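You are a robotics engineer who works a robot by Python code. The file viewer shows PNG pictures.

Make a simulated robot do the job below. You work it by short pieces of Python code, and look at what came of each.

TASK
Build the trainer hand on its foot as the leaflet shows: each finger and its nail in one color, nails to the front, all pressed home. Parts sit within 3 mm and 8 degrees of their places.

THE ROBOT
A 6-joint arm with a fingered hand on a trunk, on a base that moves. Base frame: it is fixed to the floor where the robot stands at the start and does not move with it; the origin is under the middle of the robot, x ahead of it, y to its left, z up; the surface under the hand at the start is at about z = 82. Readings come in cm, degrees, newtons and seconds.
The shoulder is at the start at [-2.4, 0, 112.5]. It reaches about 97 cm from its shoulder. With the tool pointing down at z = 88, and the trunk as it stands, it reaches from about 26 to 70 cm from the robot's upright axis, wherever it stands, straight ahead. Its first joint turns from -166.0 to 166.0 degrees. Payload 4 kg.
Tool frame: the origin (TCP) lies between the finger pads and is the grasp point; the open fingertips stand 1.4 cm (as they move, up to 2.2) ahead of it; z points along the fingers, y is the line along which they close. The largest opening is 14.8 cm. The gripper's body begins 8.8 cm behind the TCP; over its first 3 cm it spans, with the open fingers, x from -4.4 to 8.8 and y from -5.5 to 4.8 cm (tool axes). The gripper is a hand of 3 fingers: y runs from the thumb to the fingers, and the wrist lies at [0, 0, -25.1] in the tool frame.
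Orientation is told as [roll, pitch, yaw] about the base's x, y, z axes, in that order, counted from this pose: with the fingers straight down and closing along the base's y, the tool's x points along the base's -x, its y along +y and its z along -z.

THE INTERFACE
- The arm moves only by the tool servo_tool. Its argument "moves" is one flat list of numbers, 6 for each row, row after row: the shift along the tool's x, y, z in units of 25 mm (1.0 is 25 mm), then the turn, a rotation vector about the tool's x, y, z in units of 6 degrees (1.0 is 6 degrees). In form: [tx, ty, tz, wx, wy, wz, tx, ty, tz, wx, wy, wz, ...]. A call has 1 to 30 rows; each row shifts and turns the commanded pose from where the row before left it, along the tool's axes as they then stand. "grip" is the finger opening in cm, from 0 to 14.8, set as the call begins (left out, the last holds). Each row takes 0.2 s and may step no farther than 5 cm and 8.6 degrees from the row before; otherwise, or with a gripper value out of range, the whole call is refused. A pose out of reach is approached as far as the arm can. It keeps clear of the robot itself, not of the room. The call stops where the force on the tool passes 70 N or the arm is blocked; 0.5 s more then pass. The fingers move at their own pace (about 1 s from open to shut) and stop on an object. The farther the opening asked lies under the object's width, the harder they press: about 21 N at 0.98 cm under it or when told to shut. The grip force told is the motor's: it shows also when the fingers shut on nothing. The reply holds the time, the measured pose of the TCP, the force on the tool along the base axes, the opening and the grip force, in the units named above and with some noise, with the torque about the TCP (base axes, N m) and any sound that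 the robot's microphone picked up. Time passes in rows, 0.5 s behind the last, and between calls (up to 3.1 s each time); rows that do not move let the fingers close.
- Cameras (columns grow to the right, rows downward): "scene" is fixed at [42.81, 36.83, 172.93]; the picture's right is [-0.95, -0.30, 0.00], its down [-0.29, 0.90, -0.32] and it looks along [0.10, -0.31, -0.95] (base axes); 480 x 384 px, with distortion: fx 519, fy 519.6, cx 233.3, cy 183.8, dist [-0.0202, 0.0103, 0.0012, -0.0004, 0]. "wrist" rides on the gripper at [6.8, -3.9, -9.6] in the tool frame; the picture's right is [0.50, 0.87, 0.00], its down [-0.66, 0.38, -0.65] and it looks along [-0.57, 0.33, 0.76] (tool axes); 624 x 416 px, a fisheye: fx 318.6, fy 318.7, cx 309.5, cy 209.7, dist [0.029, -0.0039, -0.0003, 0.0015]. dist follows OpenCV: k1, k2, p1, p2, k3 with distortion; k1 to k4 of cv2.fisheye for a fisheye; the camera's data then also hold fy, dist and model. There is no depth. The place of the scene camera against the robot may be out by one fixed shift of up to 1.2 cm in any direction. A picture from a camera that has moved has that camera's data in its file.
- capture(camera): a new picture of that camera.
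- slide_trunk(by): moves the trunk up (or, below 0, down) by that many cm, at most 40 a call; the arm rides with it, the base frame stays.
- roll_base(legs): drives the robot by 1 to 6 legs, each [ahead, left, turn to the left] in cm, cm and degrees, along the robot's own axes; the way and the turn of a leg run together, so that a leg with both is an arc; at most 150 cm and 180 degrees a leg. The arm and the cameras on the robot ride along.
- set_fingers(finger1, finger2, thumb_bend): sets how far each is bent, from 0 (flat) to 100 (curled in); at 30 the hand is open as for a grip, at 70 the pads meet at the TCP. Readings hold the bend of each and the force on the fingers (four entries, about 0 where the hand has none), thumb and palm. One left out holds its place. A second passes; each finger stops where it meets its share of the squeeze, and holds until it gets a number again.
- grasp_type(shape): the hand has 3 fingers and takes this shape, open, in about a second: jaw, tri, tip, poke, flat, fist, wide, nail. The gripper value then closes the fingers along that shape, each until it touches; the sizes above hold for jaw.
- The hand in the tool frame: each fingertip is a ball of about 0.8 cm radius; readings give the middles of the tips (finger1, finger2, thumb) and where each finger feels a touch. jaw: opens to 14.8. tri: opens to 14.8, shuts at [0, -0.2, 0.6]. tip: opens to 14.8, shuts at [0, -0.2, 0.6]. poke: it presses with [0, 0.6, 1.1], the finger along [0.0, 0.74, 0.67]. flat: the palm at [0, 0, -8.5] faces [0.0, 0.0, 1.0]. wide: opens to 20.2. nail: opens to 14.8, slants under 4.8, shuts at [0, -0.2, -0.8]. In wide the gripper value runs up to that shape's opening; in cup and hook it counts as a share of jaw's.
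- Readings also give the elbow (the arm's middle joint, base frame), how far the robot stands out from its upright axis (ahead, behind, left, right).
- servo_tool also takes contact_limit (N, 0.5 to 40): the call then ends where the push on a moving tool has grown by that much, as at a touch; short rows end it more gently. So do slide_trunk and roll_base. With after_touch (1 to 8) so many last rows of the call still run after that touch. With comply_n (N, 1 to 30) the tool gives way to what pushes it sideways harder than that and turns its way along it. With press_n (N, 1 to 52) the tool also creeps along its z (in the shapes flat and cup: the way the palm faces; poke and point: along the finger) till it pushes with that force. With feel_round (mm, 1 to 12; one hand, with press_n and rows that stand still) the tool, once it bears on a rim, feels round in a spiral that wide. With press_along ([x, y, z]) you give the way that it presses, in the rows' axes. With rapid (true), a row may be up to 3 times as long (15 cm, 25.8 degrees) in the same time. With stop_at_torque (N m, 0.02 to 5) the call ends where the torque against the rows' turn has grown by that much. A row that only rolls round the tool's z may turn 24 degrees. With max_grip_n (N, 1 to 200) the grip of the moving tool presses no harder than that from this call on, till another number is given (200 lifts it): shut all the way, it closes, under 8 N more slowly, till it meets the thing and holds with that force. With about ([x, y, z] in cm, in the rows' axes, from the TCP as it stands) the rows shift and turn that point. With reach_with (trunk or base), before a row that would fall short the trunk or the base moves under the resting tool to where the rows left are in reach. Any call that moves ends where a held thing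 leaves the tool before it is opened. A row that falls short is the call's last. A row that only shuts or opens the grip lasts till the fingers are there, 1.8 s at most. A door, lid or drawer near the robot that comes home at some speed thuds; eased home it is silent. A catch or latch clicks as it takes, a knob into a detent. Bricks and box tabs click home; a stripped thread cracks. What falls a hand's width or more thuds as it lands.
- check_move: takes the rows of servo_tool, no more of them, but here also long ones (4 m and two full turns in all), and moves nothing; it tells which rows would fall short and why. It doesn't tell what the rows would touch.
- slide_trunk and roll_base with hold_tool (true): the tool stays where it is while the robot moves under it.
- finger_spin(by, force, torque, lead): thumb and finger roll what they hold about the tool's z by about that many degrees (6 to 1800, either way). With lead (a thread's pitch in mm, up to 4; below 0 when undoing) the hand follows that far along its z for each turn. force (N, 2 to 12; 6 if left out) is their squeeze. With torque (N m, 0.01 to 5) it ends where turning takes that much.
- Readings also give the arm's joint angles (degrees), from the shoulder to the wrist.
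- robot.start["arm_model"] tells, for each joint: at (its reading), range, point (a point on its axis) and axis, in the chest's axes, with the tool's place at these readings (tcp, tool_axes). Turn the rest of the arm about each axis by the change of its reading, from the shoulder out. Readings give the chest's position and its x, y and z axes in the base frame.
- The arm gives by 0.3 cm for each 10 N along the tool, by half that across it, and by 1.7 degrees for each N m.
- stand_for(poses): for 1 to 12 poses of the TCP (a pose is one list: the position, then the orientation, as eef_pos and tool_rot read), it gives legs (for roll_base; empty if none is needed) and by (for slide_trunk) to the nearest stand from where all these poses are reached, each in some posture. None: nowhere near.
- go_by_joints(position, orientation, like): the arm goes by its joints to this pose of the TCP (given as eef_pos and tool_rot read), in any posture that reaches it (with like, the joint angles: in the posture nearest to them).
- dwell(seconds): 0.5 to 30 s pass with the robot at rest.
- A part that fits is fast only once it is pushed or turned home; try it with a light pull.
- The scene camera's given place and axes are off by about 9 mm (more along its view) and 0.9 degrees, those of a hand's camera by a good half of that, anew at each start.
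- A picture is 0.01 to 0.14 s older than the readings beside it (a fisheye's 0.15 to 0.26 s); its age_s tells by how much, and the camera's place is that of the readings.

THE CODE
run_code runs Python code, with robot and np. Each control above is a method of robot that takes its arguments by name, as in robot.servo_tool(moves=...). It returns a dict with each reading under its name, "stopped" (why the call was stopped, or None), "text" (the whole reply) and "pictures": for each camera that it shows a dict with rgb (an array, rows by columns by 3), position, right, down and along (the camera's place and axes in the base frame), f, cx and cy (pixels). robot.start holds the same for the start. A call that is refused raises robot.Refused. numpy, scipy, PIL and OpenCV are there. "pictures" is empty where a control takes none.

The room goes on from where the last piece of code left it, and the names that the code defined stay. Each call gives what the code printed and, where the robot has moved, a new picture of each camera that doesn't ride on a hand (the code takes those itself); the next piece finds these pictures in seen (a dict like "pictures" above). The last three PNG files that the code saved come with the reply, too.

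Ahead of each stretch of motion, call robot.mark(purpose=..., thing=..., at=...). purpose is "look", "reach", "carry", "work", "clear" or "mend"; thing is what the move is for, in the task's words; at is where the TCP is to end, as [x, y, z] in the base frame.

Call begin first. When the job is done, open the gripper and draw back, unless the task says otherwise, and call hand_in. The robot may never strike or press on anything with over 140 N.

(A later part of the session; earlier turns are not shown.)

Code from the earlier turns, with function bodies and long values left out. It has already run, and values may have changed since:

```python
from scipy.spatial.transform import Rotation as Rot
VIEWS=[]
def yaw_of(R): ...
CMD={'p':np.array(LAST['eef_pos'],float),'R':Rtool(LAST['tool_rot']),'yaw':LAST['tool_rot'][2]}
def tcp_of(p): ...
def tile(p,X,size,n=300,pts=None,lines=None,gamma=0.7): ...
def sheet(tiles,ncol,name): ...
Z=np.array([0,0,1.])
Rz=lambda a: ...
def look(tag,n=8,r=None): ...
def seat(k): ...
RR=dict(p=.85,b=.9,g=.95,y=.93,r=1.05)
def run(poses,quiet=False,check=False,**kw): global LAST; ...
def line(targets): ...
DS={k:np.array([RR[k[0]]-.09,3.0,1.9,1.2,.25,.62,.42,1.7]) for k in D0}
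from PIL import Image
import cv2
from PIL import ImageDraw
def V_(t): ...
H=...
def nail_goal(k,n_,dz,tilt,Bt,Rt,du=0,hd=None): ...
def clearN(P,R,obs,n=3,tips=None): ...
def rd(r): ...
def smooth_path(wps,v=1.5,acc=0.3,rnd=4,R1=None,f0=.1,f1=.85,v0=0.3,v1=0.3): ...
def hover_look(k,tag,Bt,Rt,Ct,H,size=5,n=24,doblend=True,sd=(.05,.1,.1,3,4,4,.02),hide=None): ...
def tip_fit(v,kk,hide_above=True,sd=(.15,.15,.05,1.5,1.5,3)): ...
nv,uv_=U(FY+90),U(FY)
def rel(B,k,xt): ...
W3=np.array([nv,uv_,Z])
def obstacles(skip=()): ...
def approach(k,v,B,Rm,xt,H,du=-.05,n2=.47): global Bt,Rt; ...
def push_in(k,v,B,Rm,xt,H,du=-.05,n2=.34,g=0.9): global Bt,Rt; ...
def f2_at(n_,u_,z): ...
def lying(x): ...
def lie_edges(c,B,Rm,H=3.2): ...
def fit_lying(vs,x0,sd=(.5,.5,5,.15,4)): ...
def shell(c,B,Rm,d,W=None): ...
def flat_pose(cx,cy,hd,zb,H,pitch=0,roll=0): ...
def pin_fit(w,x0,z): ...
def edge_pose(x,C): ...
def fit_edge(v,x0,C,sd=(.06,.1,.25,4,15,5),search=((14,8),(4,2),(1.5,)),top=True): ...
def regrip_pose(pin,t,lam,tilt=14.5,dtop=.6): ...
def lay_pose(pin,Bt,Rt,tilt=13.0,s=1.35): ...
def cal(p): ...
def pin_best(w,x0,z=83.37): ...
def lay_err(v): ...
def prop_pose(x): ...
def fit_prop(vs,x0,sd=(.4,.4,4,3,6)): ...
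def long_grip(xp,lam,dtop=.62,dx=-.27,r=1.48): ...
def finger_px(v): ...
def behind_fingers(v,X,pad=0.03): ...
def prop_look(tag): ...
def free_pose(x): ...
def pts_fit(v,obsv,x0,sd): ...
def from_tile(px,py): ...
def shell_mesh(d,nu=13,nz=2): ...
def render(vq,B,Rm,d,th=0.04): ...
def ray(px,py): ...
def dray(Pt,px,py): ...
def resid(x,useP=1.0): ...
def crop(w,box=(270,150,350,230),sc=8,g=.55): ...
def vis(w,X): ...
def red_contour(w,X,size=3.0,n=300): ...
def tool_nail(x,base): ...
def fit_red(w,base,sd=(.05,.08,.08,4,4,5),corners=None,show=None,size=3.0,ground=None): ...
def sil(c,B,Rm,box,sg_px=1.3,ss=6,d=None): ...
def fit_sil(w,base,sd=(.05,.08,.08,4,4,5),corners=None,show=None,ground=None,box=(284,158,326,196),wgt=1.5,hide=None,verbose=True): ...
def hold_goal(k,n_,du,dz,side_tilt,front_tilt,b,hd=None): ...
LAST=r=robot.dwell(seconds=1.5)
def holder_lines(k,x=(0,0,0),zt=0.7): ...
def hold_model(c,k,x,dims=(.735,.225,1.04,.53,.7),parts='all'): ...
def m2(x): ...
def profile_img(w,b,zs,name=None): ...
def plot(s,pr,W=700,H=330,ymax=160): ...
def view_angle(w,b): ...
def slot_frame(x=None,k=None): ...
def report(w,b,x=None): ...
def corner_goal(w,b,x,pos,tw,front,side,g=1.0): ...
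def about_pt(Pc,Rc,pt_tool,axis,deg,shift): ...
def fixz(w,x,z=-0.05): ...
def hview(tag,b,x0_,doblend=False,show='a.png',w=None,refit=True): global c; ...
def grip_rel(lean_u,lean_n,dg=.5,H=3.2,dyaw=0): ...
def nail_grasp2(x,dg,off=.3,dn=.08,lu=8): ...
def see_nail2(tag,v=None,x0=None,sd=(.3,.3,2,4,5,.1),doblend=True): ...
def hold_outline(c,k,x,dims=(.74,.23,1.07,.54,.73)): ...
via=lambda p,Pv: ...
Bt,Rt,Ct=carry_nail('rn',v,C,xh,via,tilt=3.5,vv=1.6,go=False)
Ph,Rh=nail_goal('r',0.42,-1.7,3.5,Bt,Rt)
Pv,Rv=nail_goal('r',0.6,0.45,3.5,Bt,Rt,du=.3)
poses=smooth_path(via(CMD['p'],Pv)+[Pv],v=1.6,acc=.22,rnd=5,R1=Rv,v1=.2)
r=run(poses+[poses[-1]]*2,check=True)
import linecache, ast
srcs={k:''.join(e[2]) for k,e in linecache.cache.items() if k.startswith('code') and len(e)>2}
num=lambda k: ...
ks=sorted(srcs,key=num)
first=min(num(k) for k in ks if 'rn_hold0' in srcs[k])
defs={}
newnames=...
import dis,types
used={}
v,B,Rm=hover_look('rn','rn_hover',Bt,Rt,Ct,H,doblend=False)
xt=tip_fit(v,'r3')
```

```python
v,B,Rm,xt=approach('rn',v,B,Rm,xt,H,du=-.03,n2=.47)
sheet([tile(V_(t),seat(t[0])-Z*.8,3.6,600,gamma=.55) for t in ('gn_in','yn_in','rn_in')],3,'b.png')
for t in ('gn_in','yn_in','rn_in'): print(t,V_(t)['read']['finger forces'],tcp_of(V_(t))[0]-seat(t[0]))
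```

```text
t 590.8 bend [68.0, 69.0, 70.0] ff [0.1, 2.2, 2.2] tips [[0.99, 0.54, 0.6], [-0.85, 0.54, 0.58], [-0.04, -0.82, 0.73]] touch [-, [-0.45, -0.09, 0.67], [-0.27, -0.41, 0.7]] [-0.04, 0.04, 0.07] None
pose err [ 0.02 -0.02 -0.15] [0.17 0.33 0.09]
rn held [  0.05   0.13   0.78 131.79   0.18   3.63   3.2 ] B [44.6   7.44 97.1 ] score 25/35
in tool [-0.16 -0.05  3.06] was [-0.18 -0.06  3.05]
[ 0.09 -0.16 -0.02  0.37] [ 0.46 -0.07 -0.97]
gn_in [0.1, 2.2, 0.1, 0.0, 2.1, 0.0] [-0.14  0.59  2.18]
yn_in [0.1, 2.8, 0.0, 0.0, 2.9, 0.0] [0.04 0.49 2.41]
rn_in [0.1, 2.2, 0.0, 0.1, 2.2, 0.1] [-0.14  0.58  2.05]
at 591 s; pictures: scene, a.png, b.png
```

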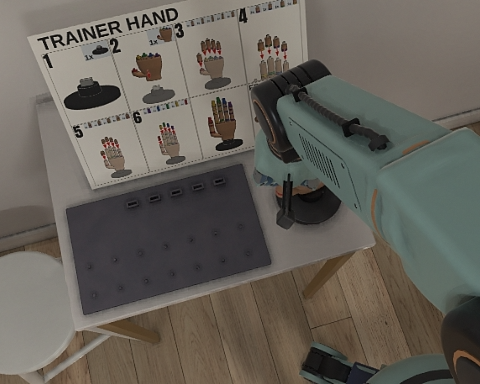

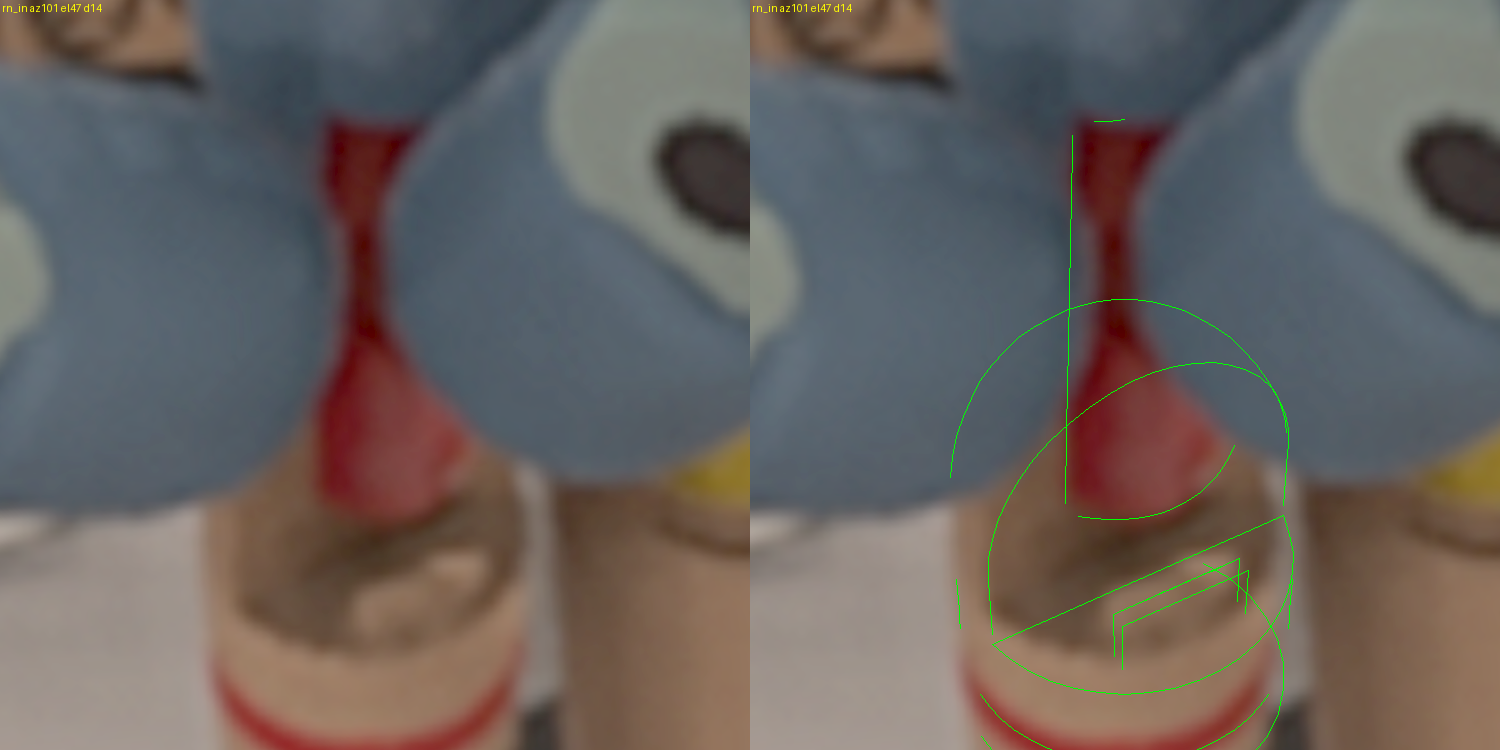

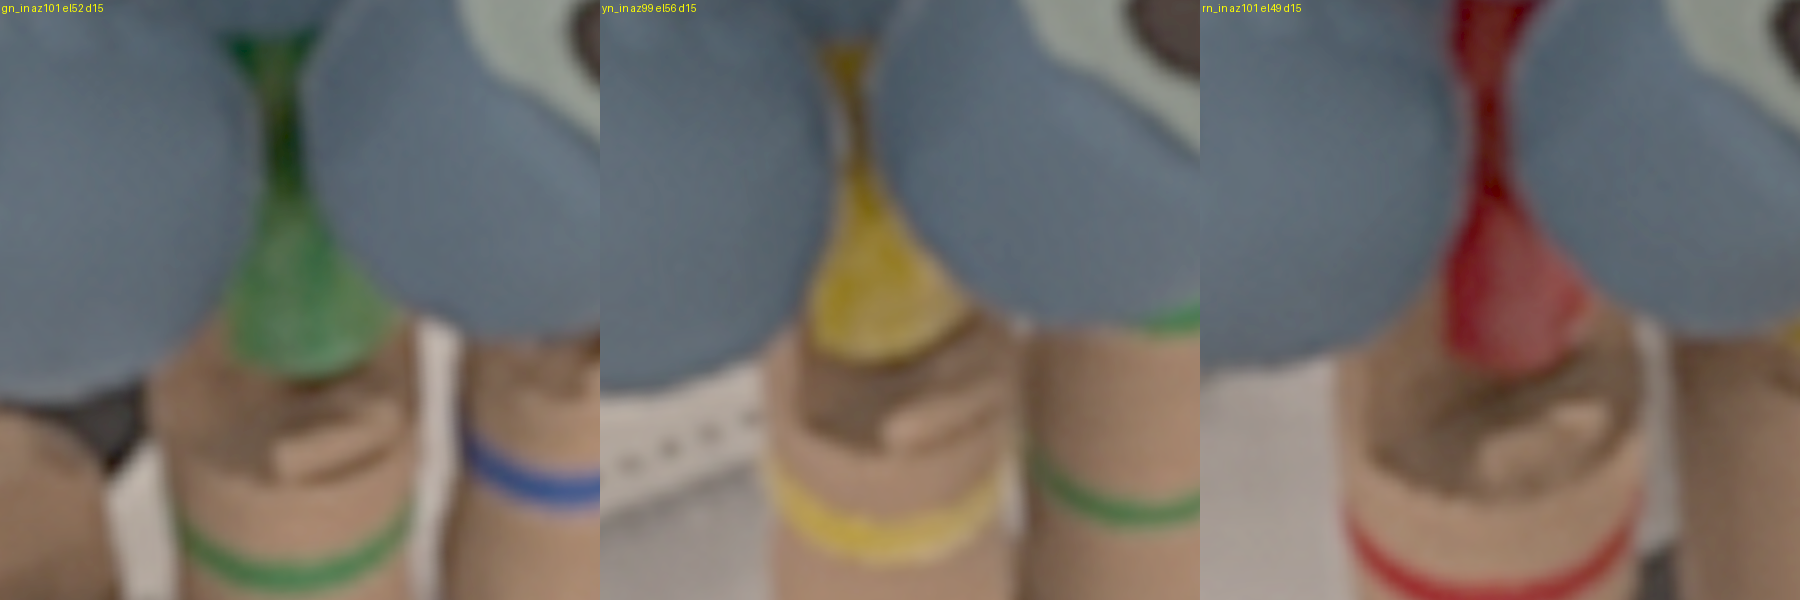

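```python
v,B,Rm,xt=push_in('rn',v,B,Rm,xt,H,du=-.03,n2=.34)
print(LAST['text'][-400:])
sheet([tile(V_(t),seat(t[0])-Z*.8,3.6,600,gamma=.55) for t in ('gn_in2','yn_in2','rn_in2')],3,'b.png')
for t in ('gn_in2','yn_in2','rn_in2'): print(t,V_(t)['read']['finger forces'],tcp_of(V_(t))[0]-seat(t[0]))
```

```text
t 593.4 [44.84, 7.83, 99.43] [1.1, -5.6, -107.2] F [0.2, 0.2, 0.9] open 0.3 ff [0.0, 2.6, 2.9] STOP stopped in row 10: the force on the tool changed by as much  | touch: [-, [-0.45, -0.08, 0.59], [-0.32, -0.36, 0.66]]
rn held [  0.07   0.11   0.85 133.14   0.55   2.34   3.2 ] B [44.67  7.36 96.47] score 23/35
in tool [-0.17 -0.1   3.  ] was [-0.16 -0.05  3.06]
[ 0.08 -0.17 -0.02  0.38] [ 0.35 -0.05 -1.59] rigid [ 0.31 -0.02 -1.65]
 (down, up): [-27.5, 4.2]
robot x, y, heading: [17.76, 39.42, -4.1]
stands out: [35.6, 27.8, 34.4, 34.4]
chest position: [12.13, 39.79, 112.92]
chest axes: [[0.9886, -0.0717, -0.1322], [0.0723, 0.9974, 0.0], [0.1318, -0.0095, 0.9912]]
stops so far: 1
stopped in row 10: the force on the tool changed by as much as was asked; the commanded pose now lies on the row's line, as far along as the tool got
gn_in2 [0.2, 2.6, 0.1, 0.1, 2.4, 0.0] [-0.04  0.51  1.38]
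yn_in2 [0.0, 3.4, 0.0, 0.0, 3.5, 0.1] [-0.15  0.44  1.41]
rn_in2 [0.0, 2.6, 0.0, 0.0, 2.9, 0.0] [-0.01  0.5   1.36]
at 593 s; pictures: scene, a.png, b.png
```

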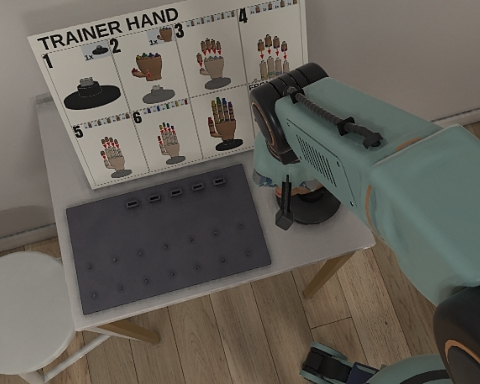

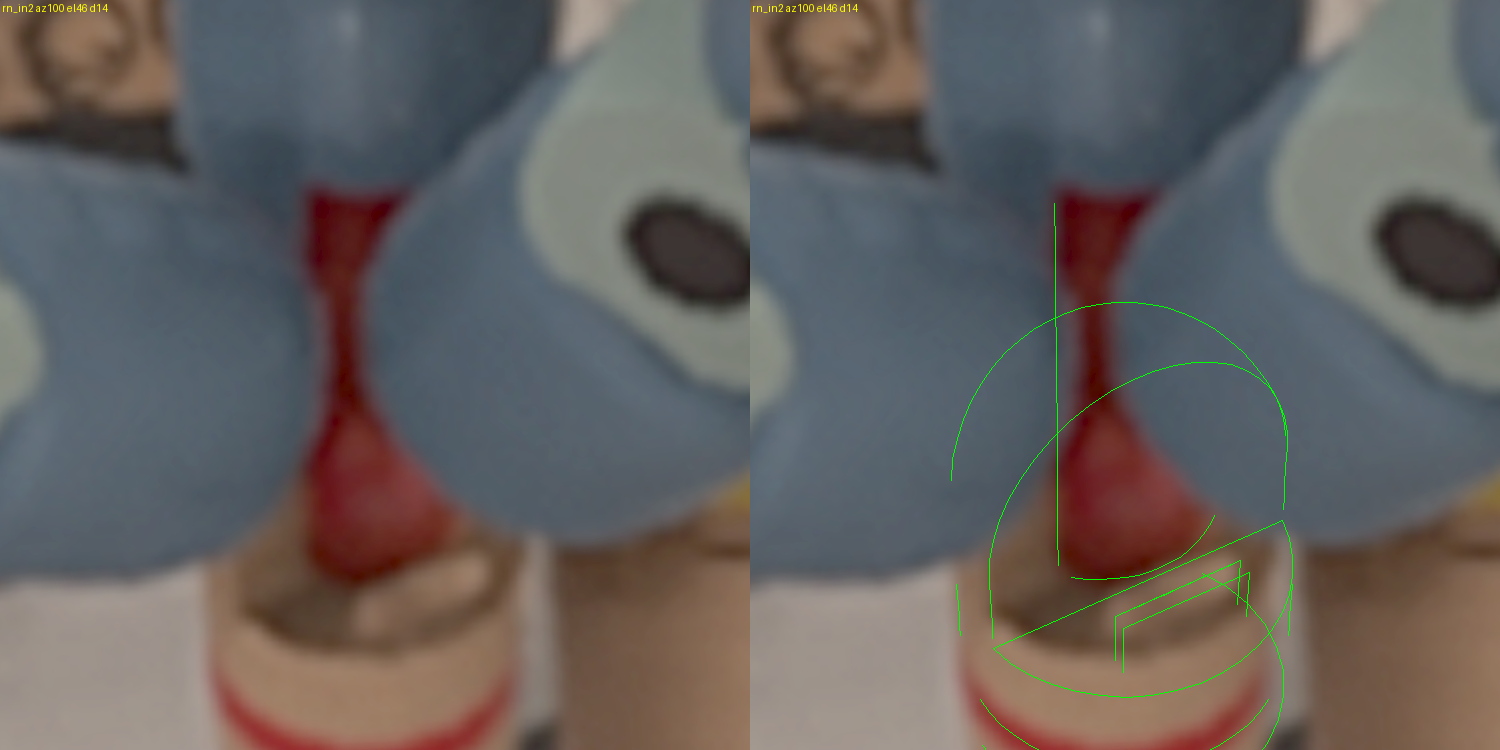

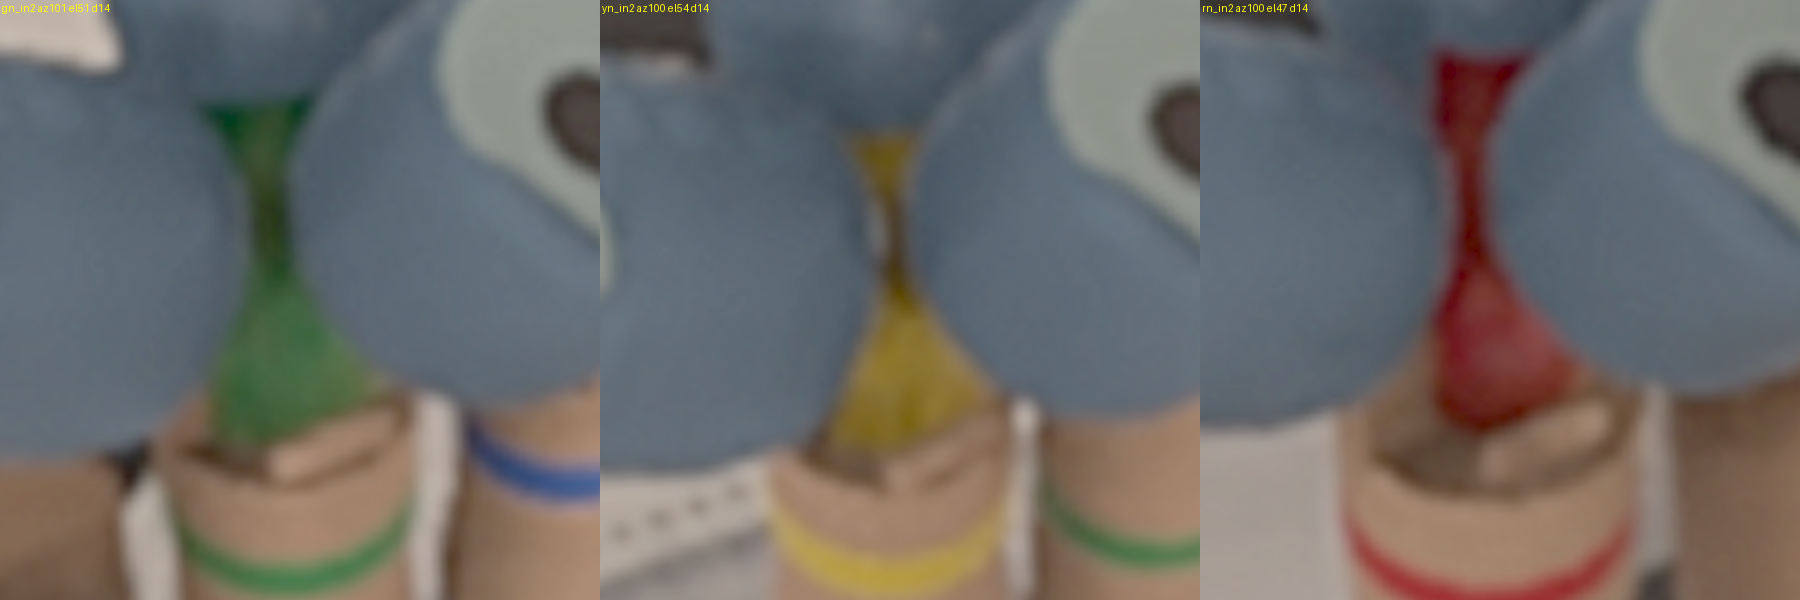

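```python
print(LAST['text'][:700]); 
for u in VIEWS:
    if u['tag'][1:] in ('n_in2','n_in3','n_in4','n_press','n_pull','n_done') or (u['tag'][:2]=='bn' and 'in' in u['tag']): print(u['tag'],(tcp_of(u)[0]-seat(u['tag'][0]))[2].round(2),u['read'].get('sound'),u['read']['contact_force'],u['read'].get('mean force'),[k for k in u['read'] if 'sound' in k or 'heard' in k])
sheet([tile(V_(t),seat(t[0])-Z*1.3,2.6,600,gamma=.5) for t in ('gn_in2','gn_press','rn_in2')],3,'b.png')
```

```text
clock: 593.4
eef_pos: [44.84, 7.83, 99.43]
tool_rot: [1.1, -5.6, -107.2]
contact_force: [0.2, 0.2, 0.9]
ft_torque: [0.01, 0.02, 0.01]
opening: 0.3
grasp_force: 2.5
shape: fingers
bend: [68.0, 69.0, 70.0]
finger forces: [0.0, 2.6, 0.0, 0.0, 2.9, 0.0]
fingertips: [[0.99, 0.54, 0.6], [-0.8, 0.45, 0.67], [0.04, -0.86, 0.61]]
touch: [-, [-0.45, -0.08, 0.59], [-0.32, -0.36, 0.66]]
joint angles: [41.9, 12.5, 0.0, 118.4, 0.9, 39.8, -29.0]
elbow: [27.91, 30.68, 146.85]
joints allow a turn about the tool's z of: [200.0, -140.0]
trunk travel left (down, up): [-27.5, 4.2]
robot x, y, heading: [17.76, 39.42, -4.1]
stands out: [35.6, 27.8, 34.4, 34.4]
chest position: [12.13, 39.79, 112.92]
chest axes: [[0
gn_in2 1.38 None [-0.4, -0.1, 1.0] None ['heard']
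gn_press 1.19 None [0.1, 0.2, 3.1] [-0.03, -0.31, 3.19] []
gn_pull 1.33 None [0.1, -0.1, -1.9] [-0.07, -0.33, -1.37] []
gn_done 3.61 None [0.4, 0.4, 0.8] [0.19, 0.54, -0.06] []
yn_in2 1.41 None [0.0, 1.4, 1.1] None ['heard']
yn_press 1.12 None [-0.3, 0.4, 2.8] [-0.05, 0.03, 2.62] []
yn_pull 1.35 None [-0.3, 0.4, -2.2] [-0.5, -0.12, -2.06] []
yn_done 3.65 None [0.0, 0.5, 1.0] [-0.23, 0.03, 0.34] []
bn_in 2.22 None [0.0, -0.5, -0.2] [-0.13, 0.04, 0.05] []
bn_in2 1.63 None [-0.7, 0.0, 1.5] None []
bn_in3 1.27 None [0.7, 0.8, 2.5] [0.12, 0.41, 3.96] []
bn_pull 1.55 None [-0.4, 0.5, 0.2] [-0.35, 0.07, 0.07] []
bn_in4 1.62 None [0.1, 0.2, 0.0] [-0.11, 0.49, 0.25] []
bn_in5 0.86 None [-0.3, -0.4, 2.7] [0.34, -0.37, 2.32] ['heard']
bn_press 0.85 None [0.4, 0.6, 1.6] [0.55, 0.61, 6.69] []
bn_pull 1.38 None [1.1, 0.3, -1.1] [-0.02, 0.55, -0.85] []
bn_done 3.47 None [0.3, -0.1, -0.3] [0.31, 0.2, 0.21] []
pn_in2 1.13 None [1.1, 0.9, 0.8] None ['heard']
pn_press 1.08 None [-0.2, -0.3, 5.2] [-0.39, 0.05, 4.84] []
pn_pull 1.42 None [-0.6, 0.1, -0.2] [0.06, 0.54, 0.14] []
pn_done 3.81 None [0.0, -0.2, -0.7] [-0.49, 0.16, -0.12] []
rn_in2 1.36 None [0.2, 0.2, 0.9] None []
at 593 s; pictures: b.png
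```

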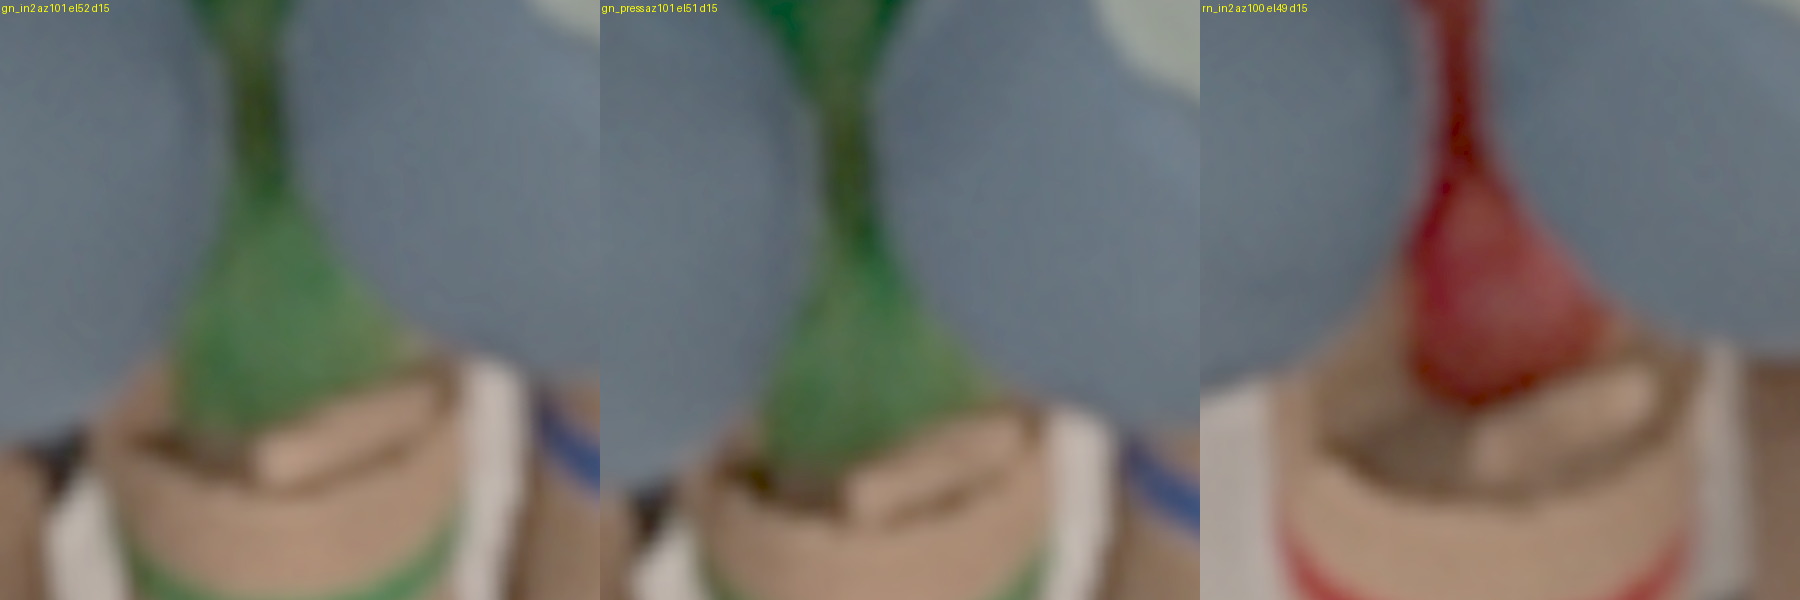

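```python
q=CMD['p']-Z*.36
r=run(line([(q,CMD['R'],0.1)])+[(q,CMD['R'])]*2,contact_limit=4); print(r.get('heard'))
v,B,Rm=hover_look('rn','rn_in3',Bt,Rt,Ct,H,size=4.2,doblend=False); xt=tip_fit(v,'r3'); P,R=tcp_of(v); print(xt,rel(B,'r',xt),'rigid',rel(P+R@Bt,'r',xt),(P-seat('r')))
sheet([tile(V_(t),seat(t[0])-Z*1.3,2.6,600,gamma=.5) for t in ('gn_press','rn_in2','rn_in3')],3,'b.png')
```

```text
t 594.7 [44.87, 7.89, 99.16] [1.1, -5.7, -107.3] F [-0.2, 0.1, 3.1] open 0.33 ff [0.0, 3.0, 3.2]  | mean force: [-0.18, 0.06, 3.72] | touch: [-, [-0.48, -0.07, 0.59], [-0.34, -0.36, 0.67]]
None
rn held [  0.12   0.1    1.04 130.16   1.52   2.98   3.2 ] B [44.78  7.34 96.39] score 24/39
in tool [-0.27 -0.07  2.82] was [-0.16 -0.05  3.06]
[ 0.13 -0.14 -0.02 -0.4 ] [ 0.28 -0.03 -1.68] rigid [ 0.31  0.05 -1.93] [0.09 0.57 1.08]
at 595 s; pictures: scene, a.png, b.png
```

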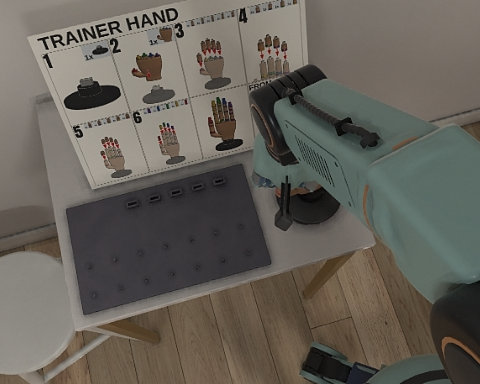

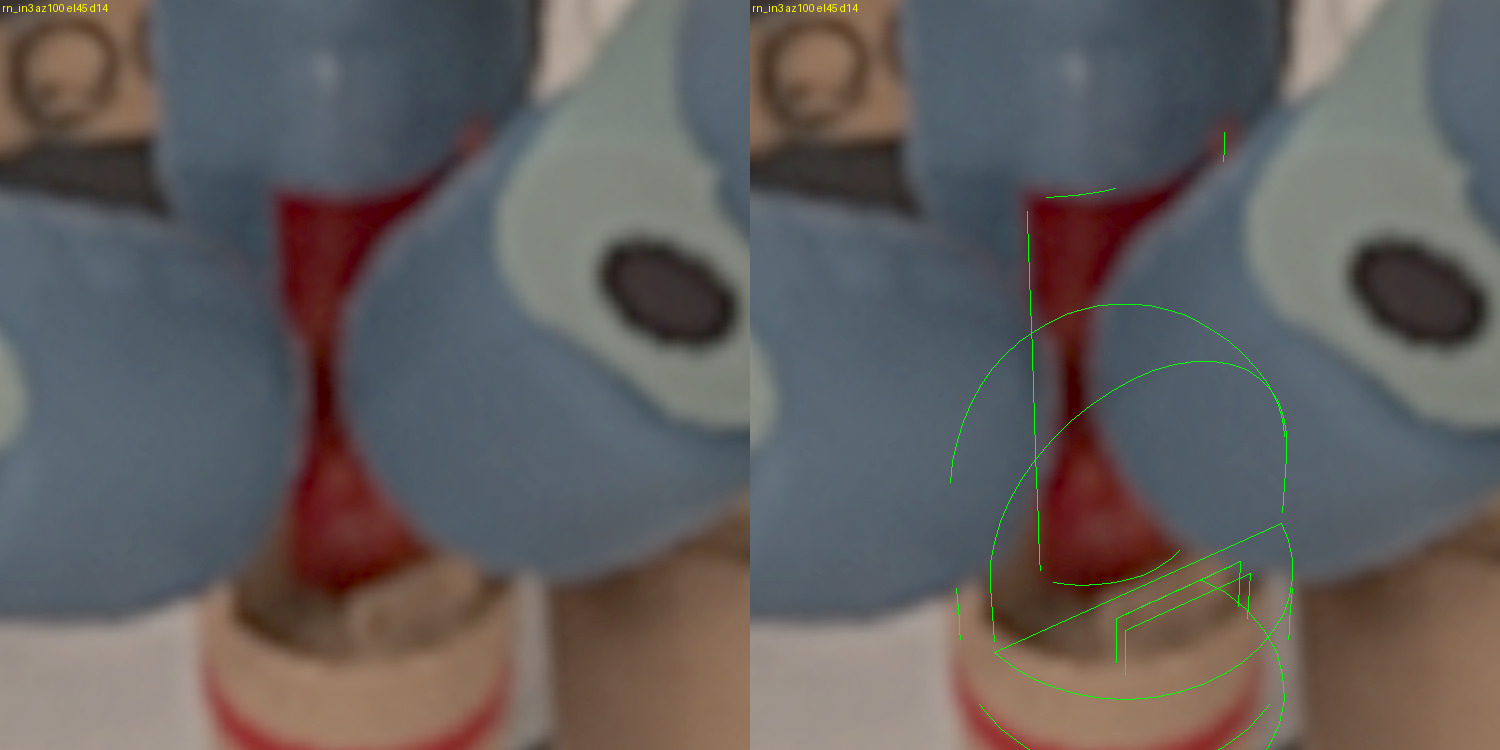

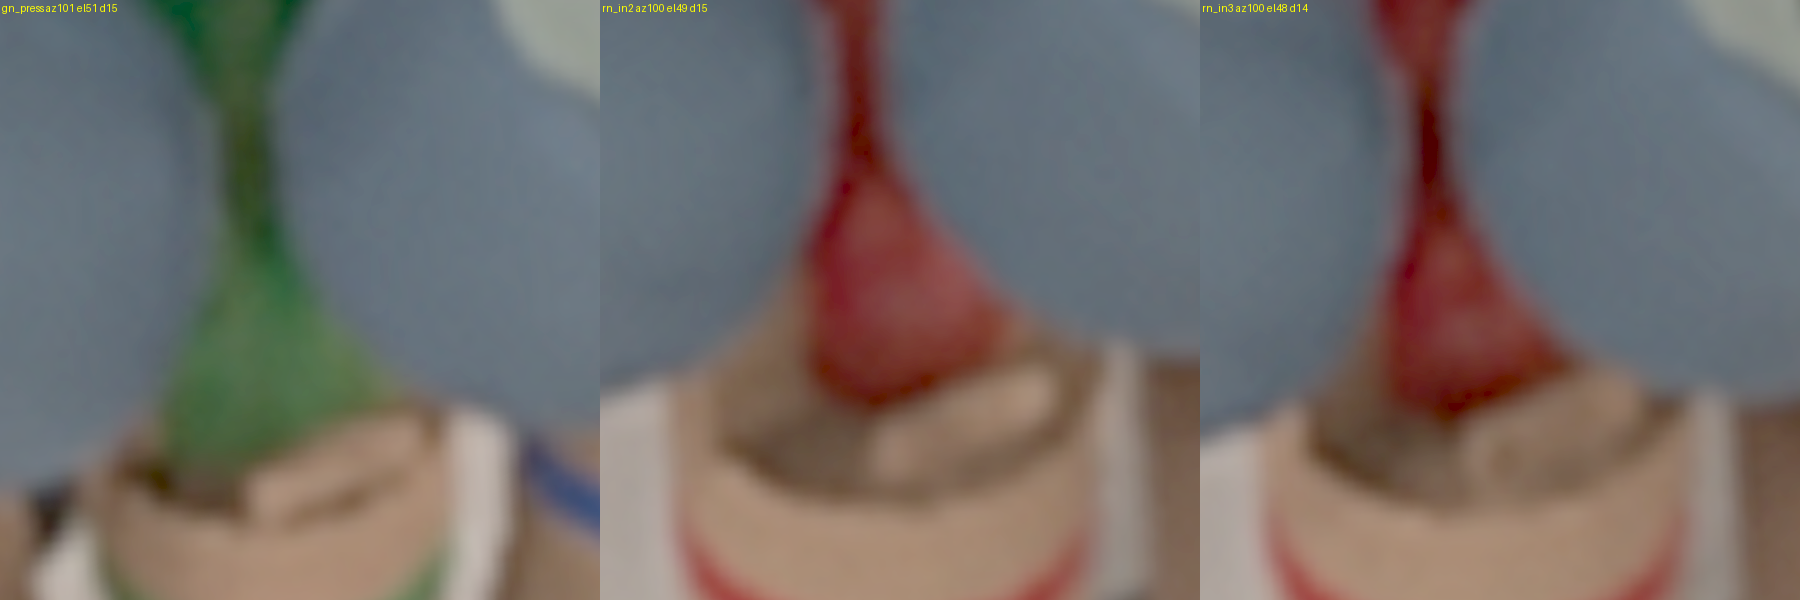

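```python
bx2=(292,160,332,200)
def cropL(w,box,sc=11,g=.5):
    a=w['rgb'].astype(np.float32); a=a+1.3*(a-cv2.GaussianBlur(a,(0,0),1.4)); a=(255*np.clip(a/200,0,1)**g).astype(np.uint8)
    im=Image.fromarray(a).crop(box).resize(((box[2]-box[0])*sc,(box[3]-box[1])*sc),Image.BICUBIC).rotate(180); ImageDraw.Draw(im).text((2,2),w['tag'],fill=(255,255,0)); return np.array(im)
v=look('rn_in3',64)
sheet([cropL(V_(t),bx2) for t in ('rn_hover','rn_in','rn_in2','rn_in3','gn_hover','gn_in','gn_in2','gn_press','bn_in','bn_in2','bn_in3','bn_in5')],4,'a.png')
for t in ('gn_hover','gn_in','gn_in2','yn_in','yn_in2','bn_in','bn_in2','bn_in5','pn_in2','rn_hover','rn_in','rn_in2','rn_in3'):
    xt_=tip_fit(V_(t),t[0]+'3'); P,R=tcp_of(V_(t)); Cw=P+R@np.mean([q_ for q_ in V_(t)['read']['touch'] if q_][-2:],0); print(t,'xt n,u,z',(W3@xt_[:3]).round(2),'grip rel',rel(Cw,t[0],xt_).round(2))
```

```text
gn_hover xt n,u,z [-0.04 -0.02 -0.01] grip rel [ 1.07 -0.01  3.  ]
gn_in xt n,u,z [-0.12  0.01 -0.01] grip rel [ 0.64 -0.13  1.59]
gn_in2 xt n,u,z [-0.13  0.   -0.01] grip rel [ 0.59 -0.02  0.73]
yn_in xt n,u,z [-0.23 -0.06  0.  ] grip rel [0.56 0.05 1.72]
yn_in2 xt n,u,z [ 0.03  0.02 -0.01] grip rel [ 0.4  -0.17  0.78]
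bn_in xt n,u,z [-0.11  0.06 -0.01] grip rel [ 0.52 -0.02  1.65]
bn_in2 xt n,u,z [-0.12  0.06 -0.01] grip rel [ 0.38 -0.01  1.04]
bn_in5 xt n,u,z [-0.03 -0.06 -0.02] grip rel [ 0.33 -0.31  0.38]
pn_in2 xt n,u,z [ 0.05 -0.12 -0.01] grip rel [0.48 0.1  0.5 ]
rn_hover xt n,u,z [-0.19 -0.11 -0.01] grip rel [0.93 0.25 2.78]
rn_in xt n,u,z [-0.18 -0.04 -0.02] grip rel [ 0.68 -0.18  1.42]
rn_in2 xt n,u,z [-0.18 -0.05 -0.02] grip rel [ 0.5  -0.13  0.79]
rn_in3 xt n,u,z [-0.19  0.   -0.02] grip rel [ 0.48 -0.07  0.51]
at 595 s; pictures: a.png
```

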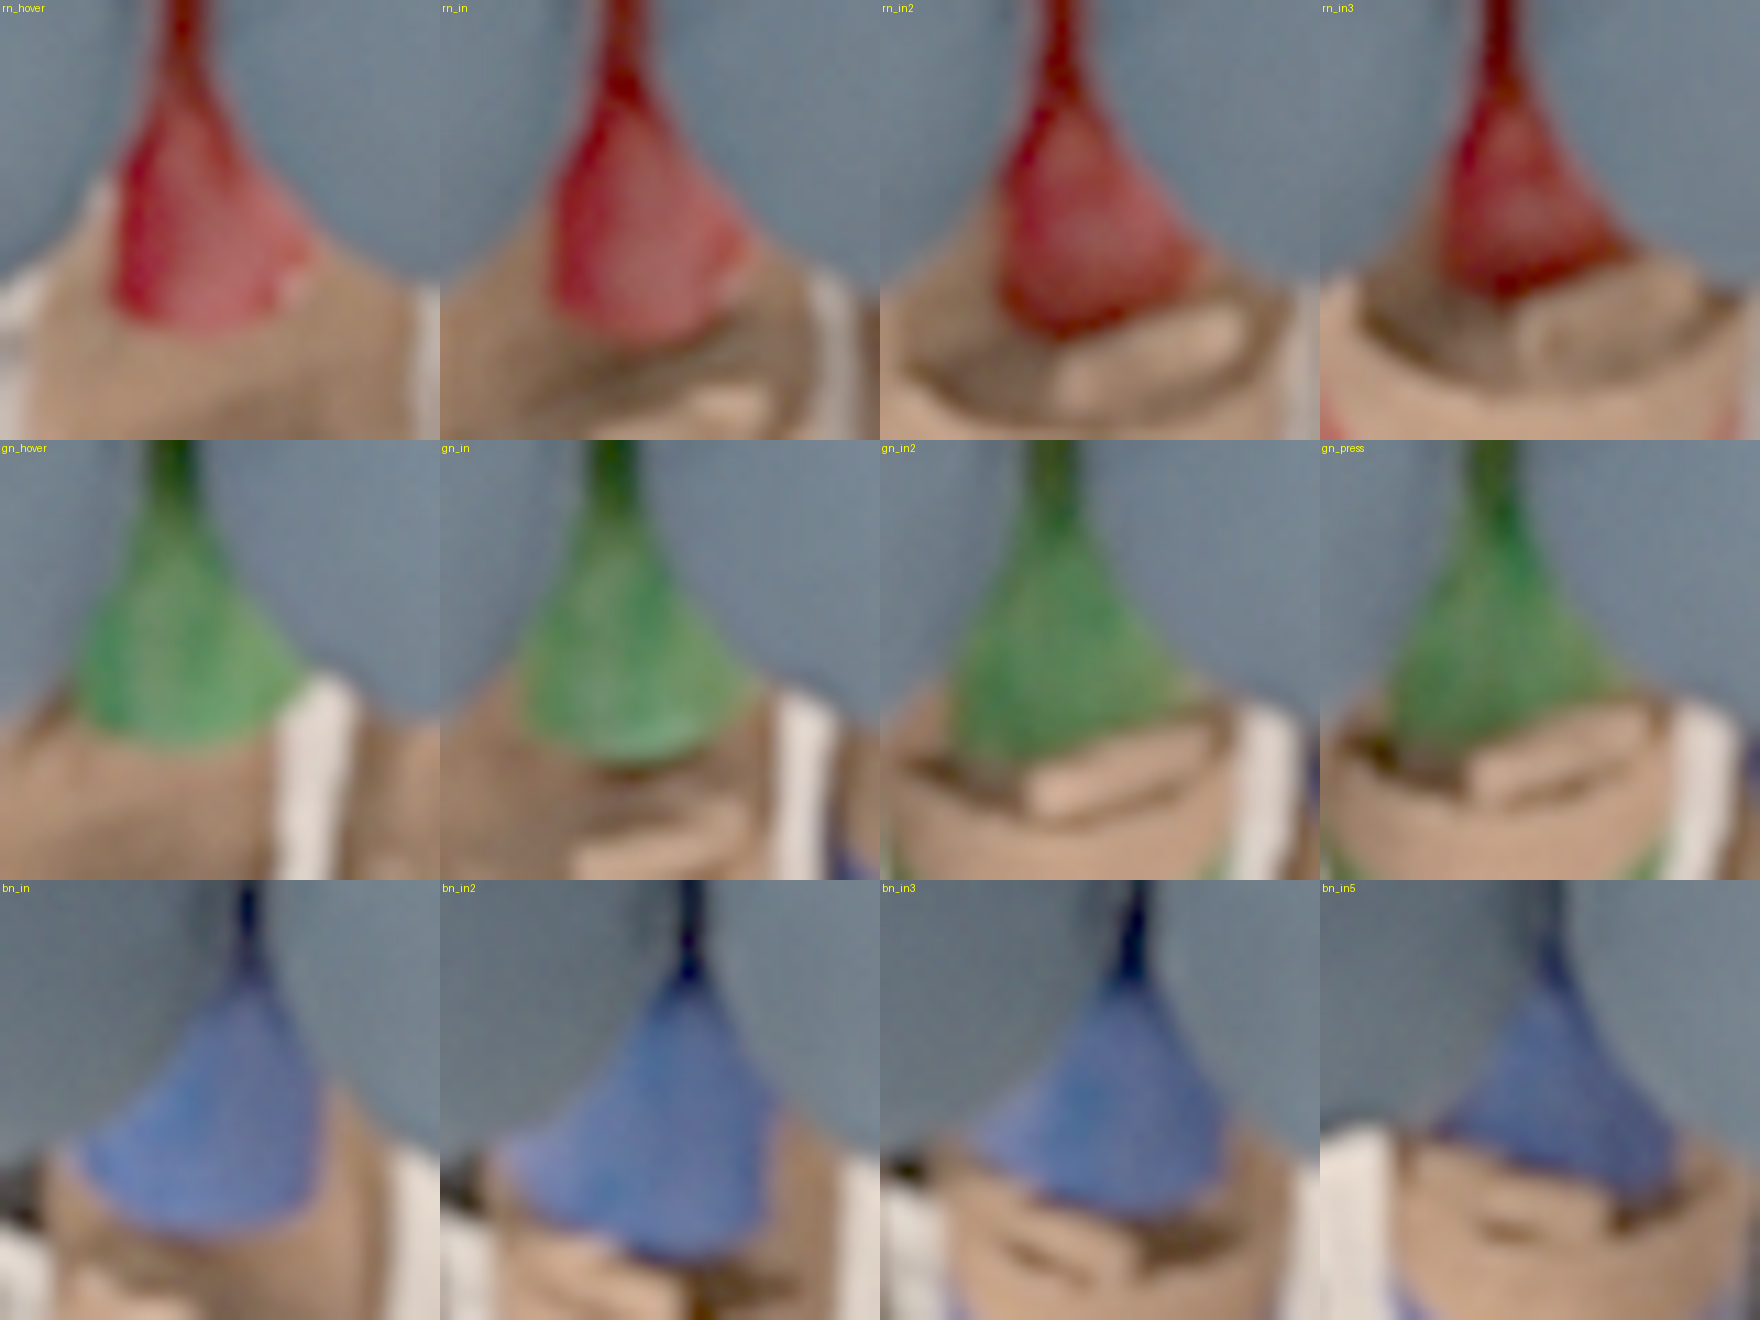

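```python
for t in ('gn_press','yn_press','bn_in5','bn_press','pn_press'):
    r_=V_(t)['read']; print(t,r_['finger forces'],r_.get('touch'),r_.get('mean force'))
Cc=np.array([-.40,-.22,.63]); obs=obstacles()
def turn(Pc,Rc,tilt,tw,side=0,shift=np.zeros(3)):
    X=Pc+Rc@Cc; Rn=Rot.from_rotvec(np.cross(Z,nv)*np.radians(tilt)+np.cross(Z,uv_)*np.radians(side)).as_matrix()@Rz(tw)@Rc; return X+shift-Rn@Cc,Rn
P,R=tcp_of(v)
for tl,tw,sd_ in ((0,0,0),(4,0,0),(4,3,0),(6,0,0),(6,3,0),(6,3,2),(8,3,0)):
    q,Q=turn(P,R,tl,tw,sd_); print(tl,tw,sd_,yaw_of(Q).round(1),clearN(q,Q,obs,5))
print('cmd-actual',CMD['p']-P)
Image.fromarray(crop(v,(170,120,430,400),4,.7)).save('b.png')
```

```text
gn_press [0.3, 2.8, 0.1, 0.0, 2.9, 0.1] [[0.26, 0.48, 0.51], [-0.31, -0.07, 0.49], [-0.17, -0.3, 0.71]] [-0.03, -0.31, 3.19]
yn_press [0.4, 2.3, 0.0, 0.0, 2.4, 0.1] [None, [-0.29, -0.17, 0.6], [-0.06, -0.42, 0.63]] [-0.05, 0.03, 2.62]
bn_in5 [2.5, 2.6, 0.0, 0.0, 0.8, 0.0] [[0.11, 0.29, 0.64], [-0.17, 0.26, 0.44], [-0.3, -0.52, 0.58]] [0.34, -0.37, 2.32]
bn_press [2.3, 2.1, 0.0, 0.0, 0.1, 0.0] [[0.05, 0.29, 0.6], [-0.2, 0.33, 0.53], None] [0.55, 0.61, 6.69]
pn_press [4.1, 4.3, 0.1, 0.0, 0.1, 0.1] [[0.23, 0.25, 0.61], [-0.13, 0.26, 0.62], None] [-0.39, 0.05, 4.84]
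0 0 0 [   1.1   -5.7 -107.3] [('Tr', -0.3), ('Fr', 0.26), ('Ny2', 0.74), ('Ny1', 0.76), ('Ny0', 0.78)]
4 0 0 [   4.6   -7.8 -107.7] [('Tr', -0.24), ('Fr', 0.2), ('Ny2', 0.74), ('Fy', 0.76), ('Ny1', 0.79)]
4 3 0 [   4.4   -8.  -104.7] [('Tr', -0.24), ('Fr', 0.2), ('Ny2', 0.75), ('Ny1', 0.8), ('Ny0', 0.84)]
6 0 0 [   6.3   -8.9 -107.9] [('Tr', -0.21), ('Fr', 0.18), ('Fy', 0.69), ('Ny2', 0.8), ('Ny0', 0.83)]
6 3 0 [   6.1   -9.1 -104.9] [('Tr', -0.22), ('Fr', 0.18), ('Ny2', 0.77), ('Fy', 0.8), ('Ny0', 0.84)]
6 3 2 [   4.9  -10.8 -104.8] [('Tr', -0.22), ('Fr', 0.18), ('Ny2', 0.88), ('Fy', 0.89), ('Ny1', 0.94)]
8 3 0 [   7.8  -10.3 -105.2] [('Tr', -0.19), ('Fr', 0.15), ('Fy', 0.67), ('Ty', 0.85), ('Ny0', 0.88)]
cmd-actual [-0.13 -0.04 -0.08]
at 595 s; pictures: b.png
```

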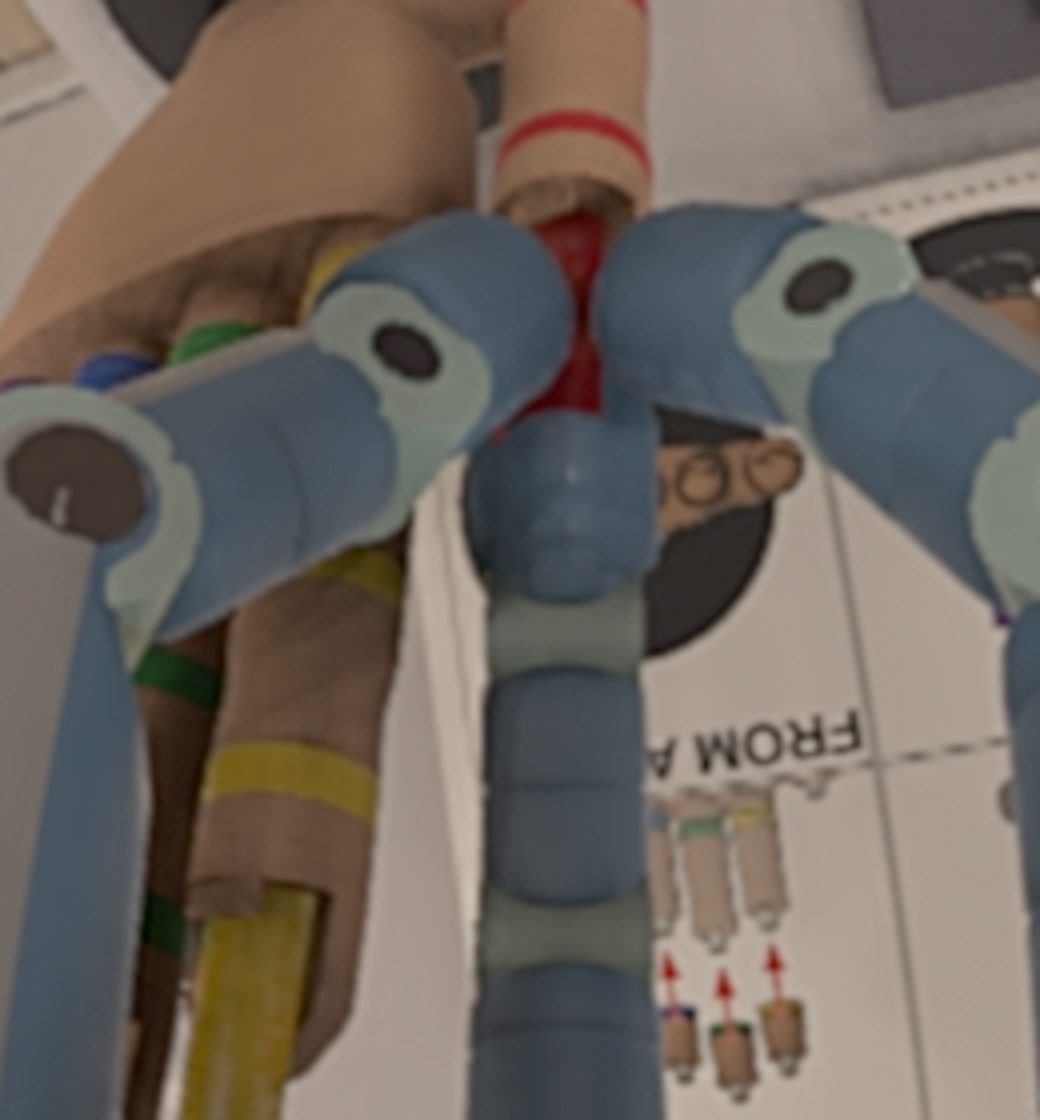

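```python
p0,Rc=CMD['p'].copy(),CMD['R'].copy()
pp=[turn(p0,Rc,0,0,0,Z*.2)]+[turn(p0,Rc,6*f,3*f,0,Z*.27) for f in (.33,.67,1)]
robot.mark(purpose='mend',thing='red nail',at=(pp[-1][0]-Z*.5).tolist())
r=run(pp+[pp[-1]]*2); rd(r)
v=look('rn_in4',48); P,R=tcp_of(v); xt=tip_fit(v,'r3'); print((W3@xt[:3]).round(2),'grip rel',rel(P+R@Cc,'r',xt))
sheet([tile(V_(t),seat(t[0])-Z*1.0,3.0,600,gamma=.5) for t in ('rn_in2','rn_in3','rn_in4')],3,'b.png')
sheet([cropL(V_(t),(287,155,337,245),8) for t in ('rn_in','rn_in2','rn_in3','rn_in4')],4,'a.png')
```

```text
t 596.0 [44.81, 7.92, 99.42] [6.1, -9.4, -104.8] F [-1.0, 0.2, -0.9] open 0.34 ff [0.0, 2.6, 2.9]  | mean force: [-0.22, 0.03, -0.22] | touch: [-, [-0.53, -0.06, 0.54], [-0.35, -0.37, 0.8]]
t 596.0 bend [68.0, 69.0, 70.0] ff [0.0, 2.6, 2.9] tips [[0.99, 0.54, 0.6], [-0.96, 0.38, 0.64], [-0.07, -0.89, 0.59]] touch [-, [-0.53, -0.06, 0.54], [-0.35, -0.37, 0.8]] [-0.22, 0.03, -0.22] None
[-0.18 -0.02 -0.02] grip rel [ 0.52 -0.1   0.78]
at 596 s; pictures: scene, b.png, a.png
```

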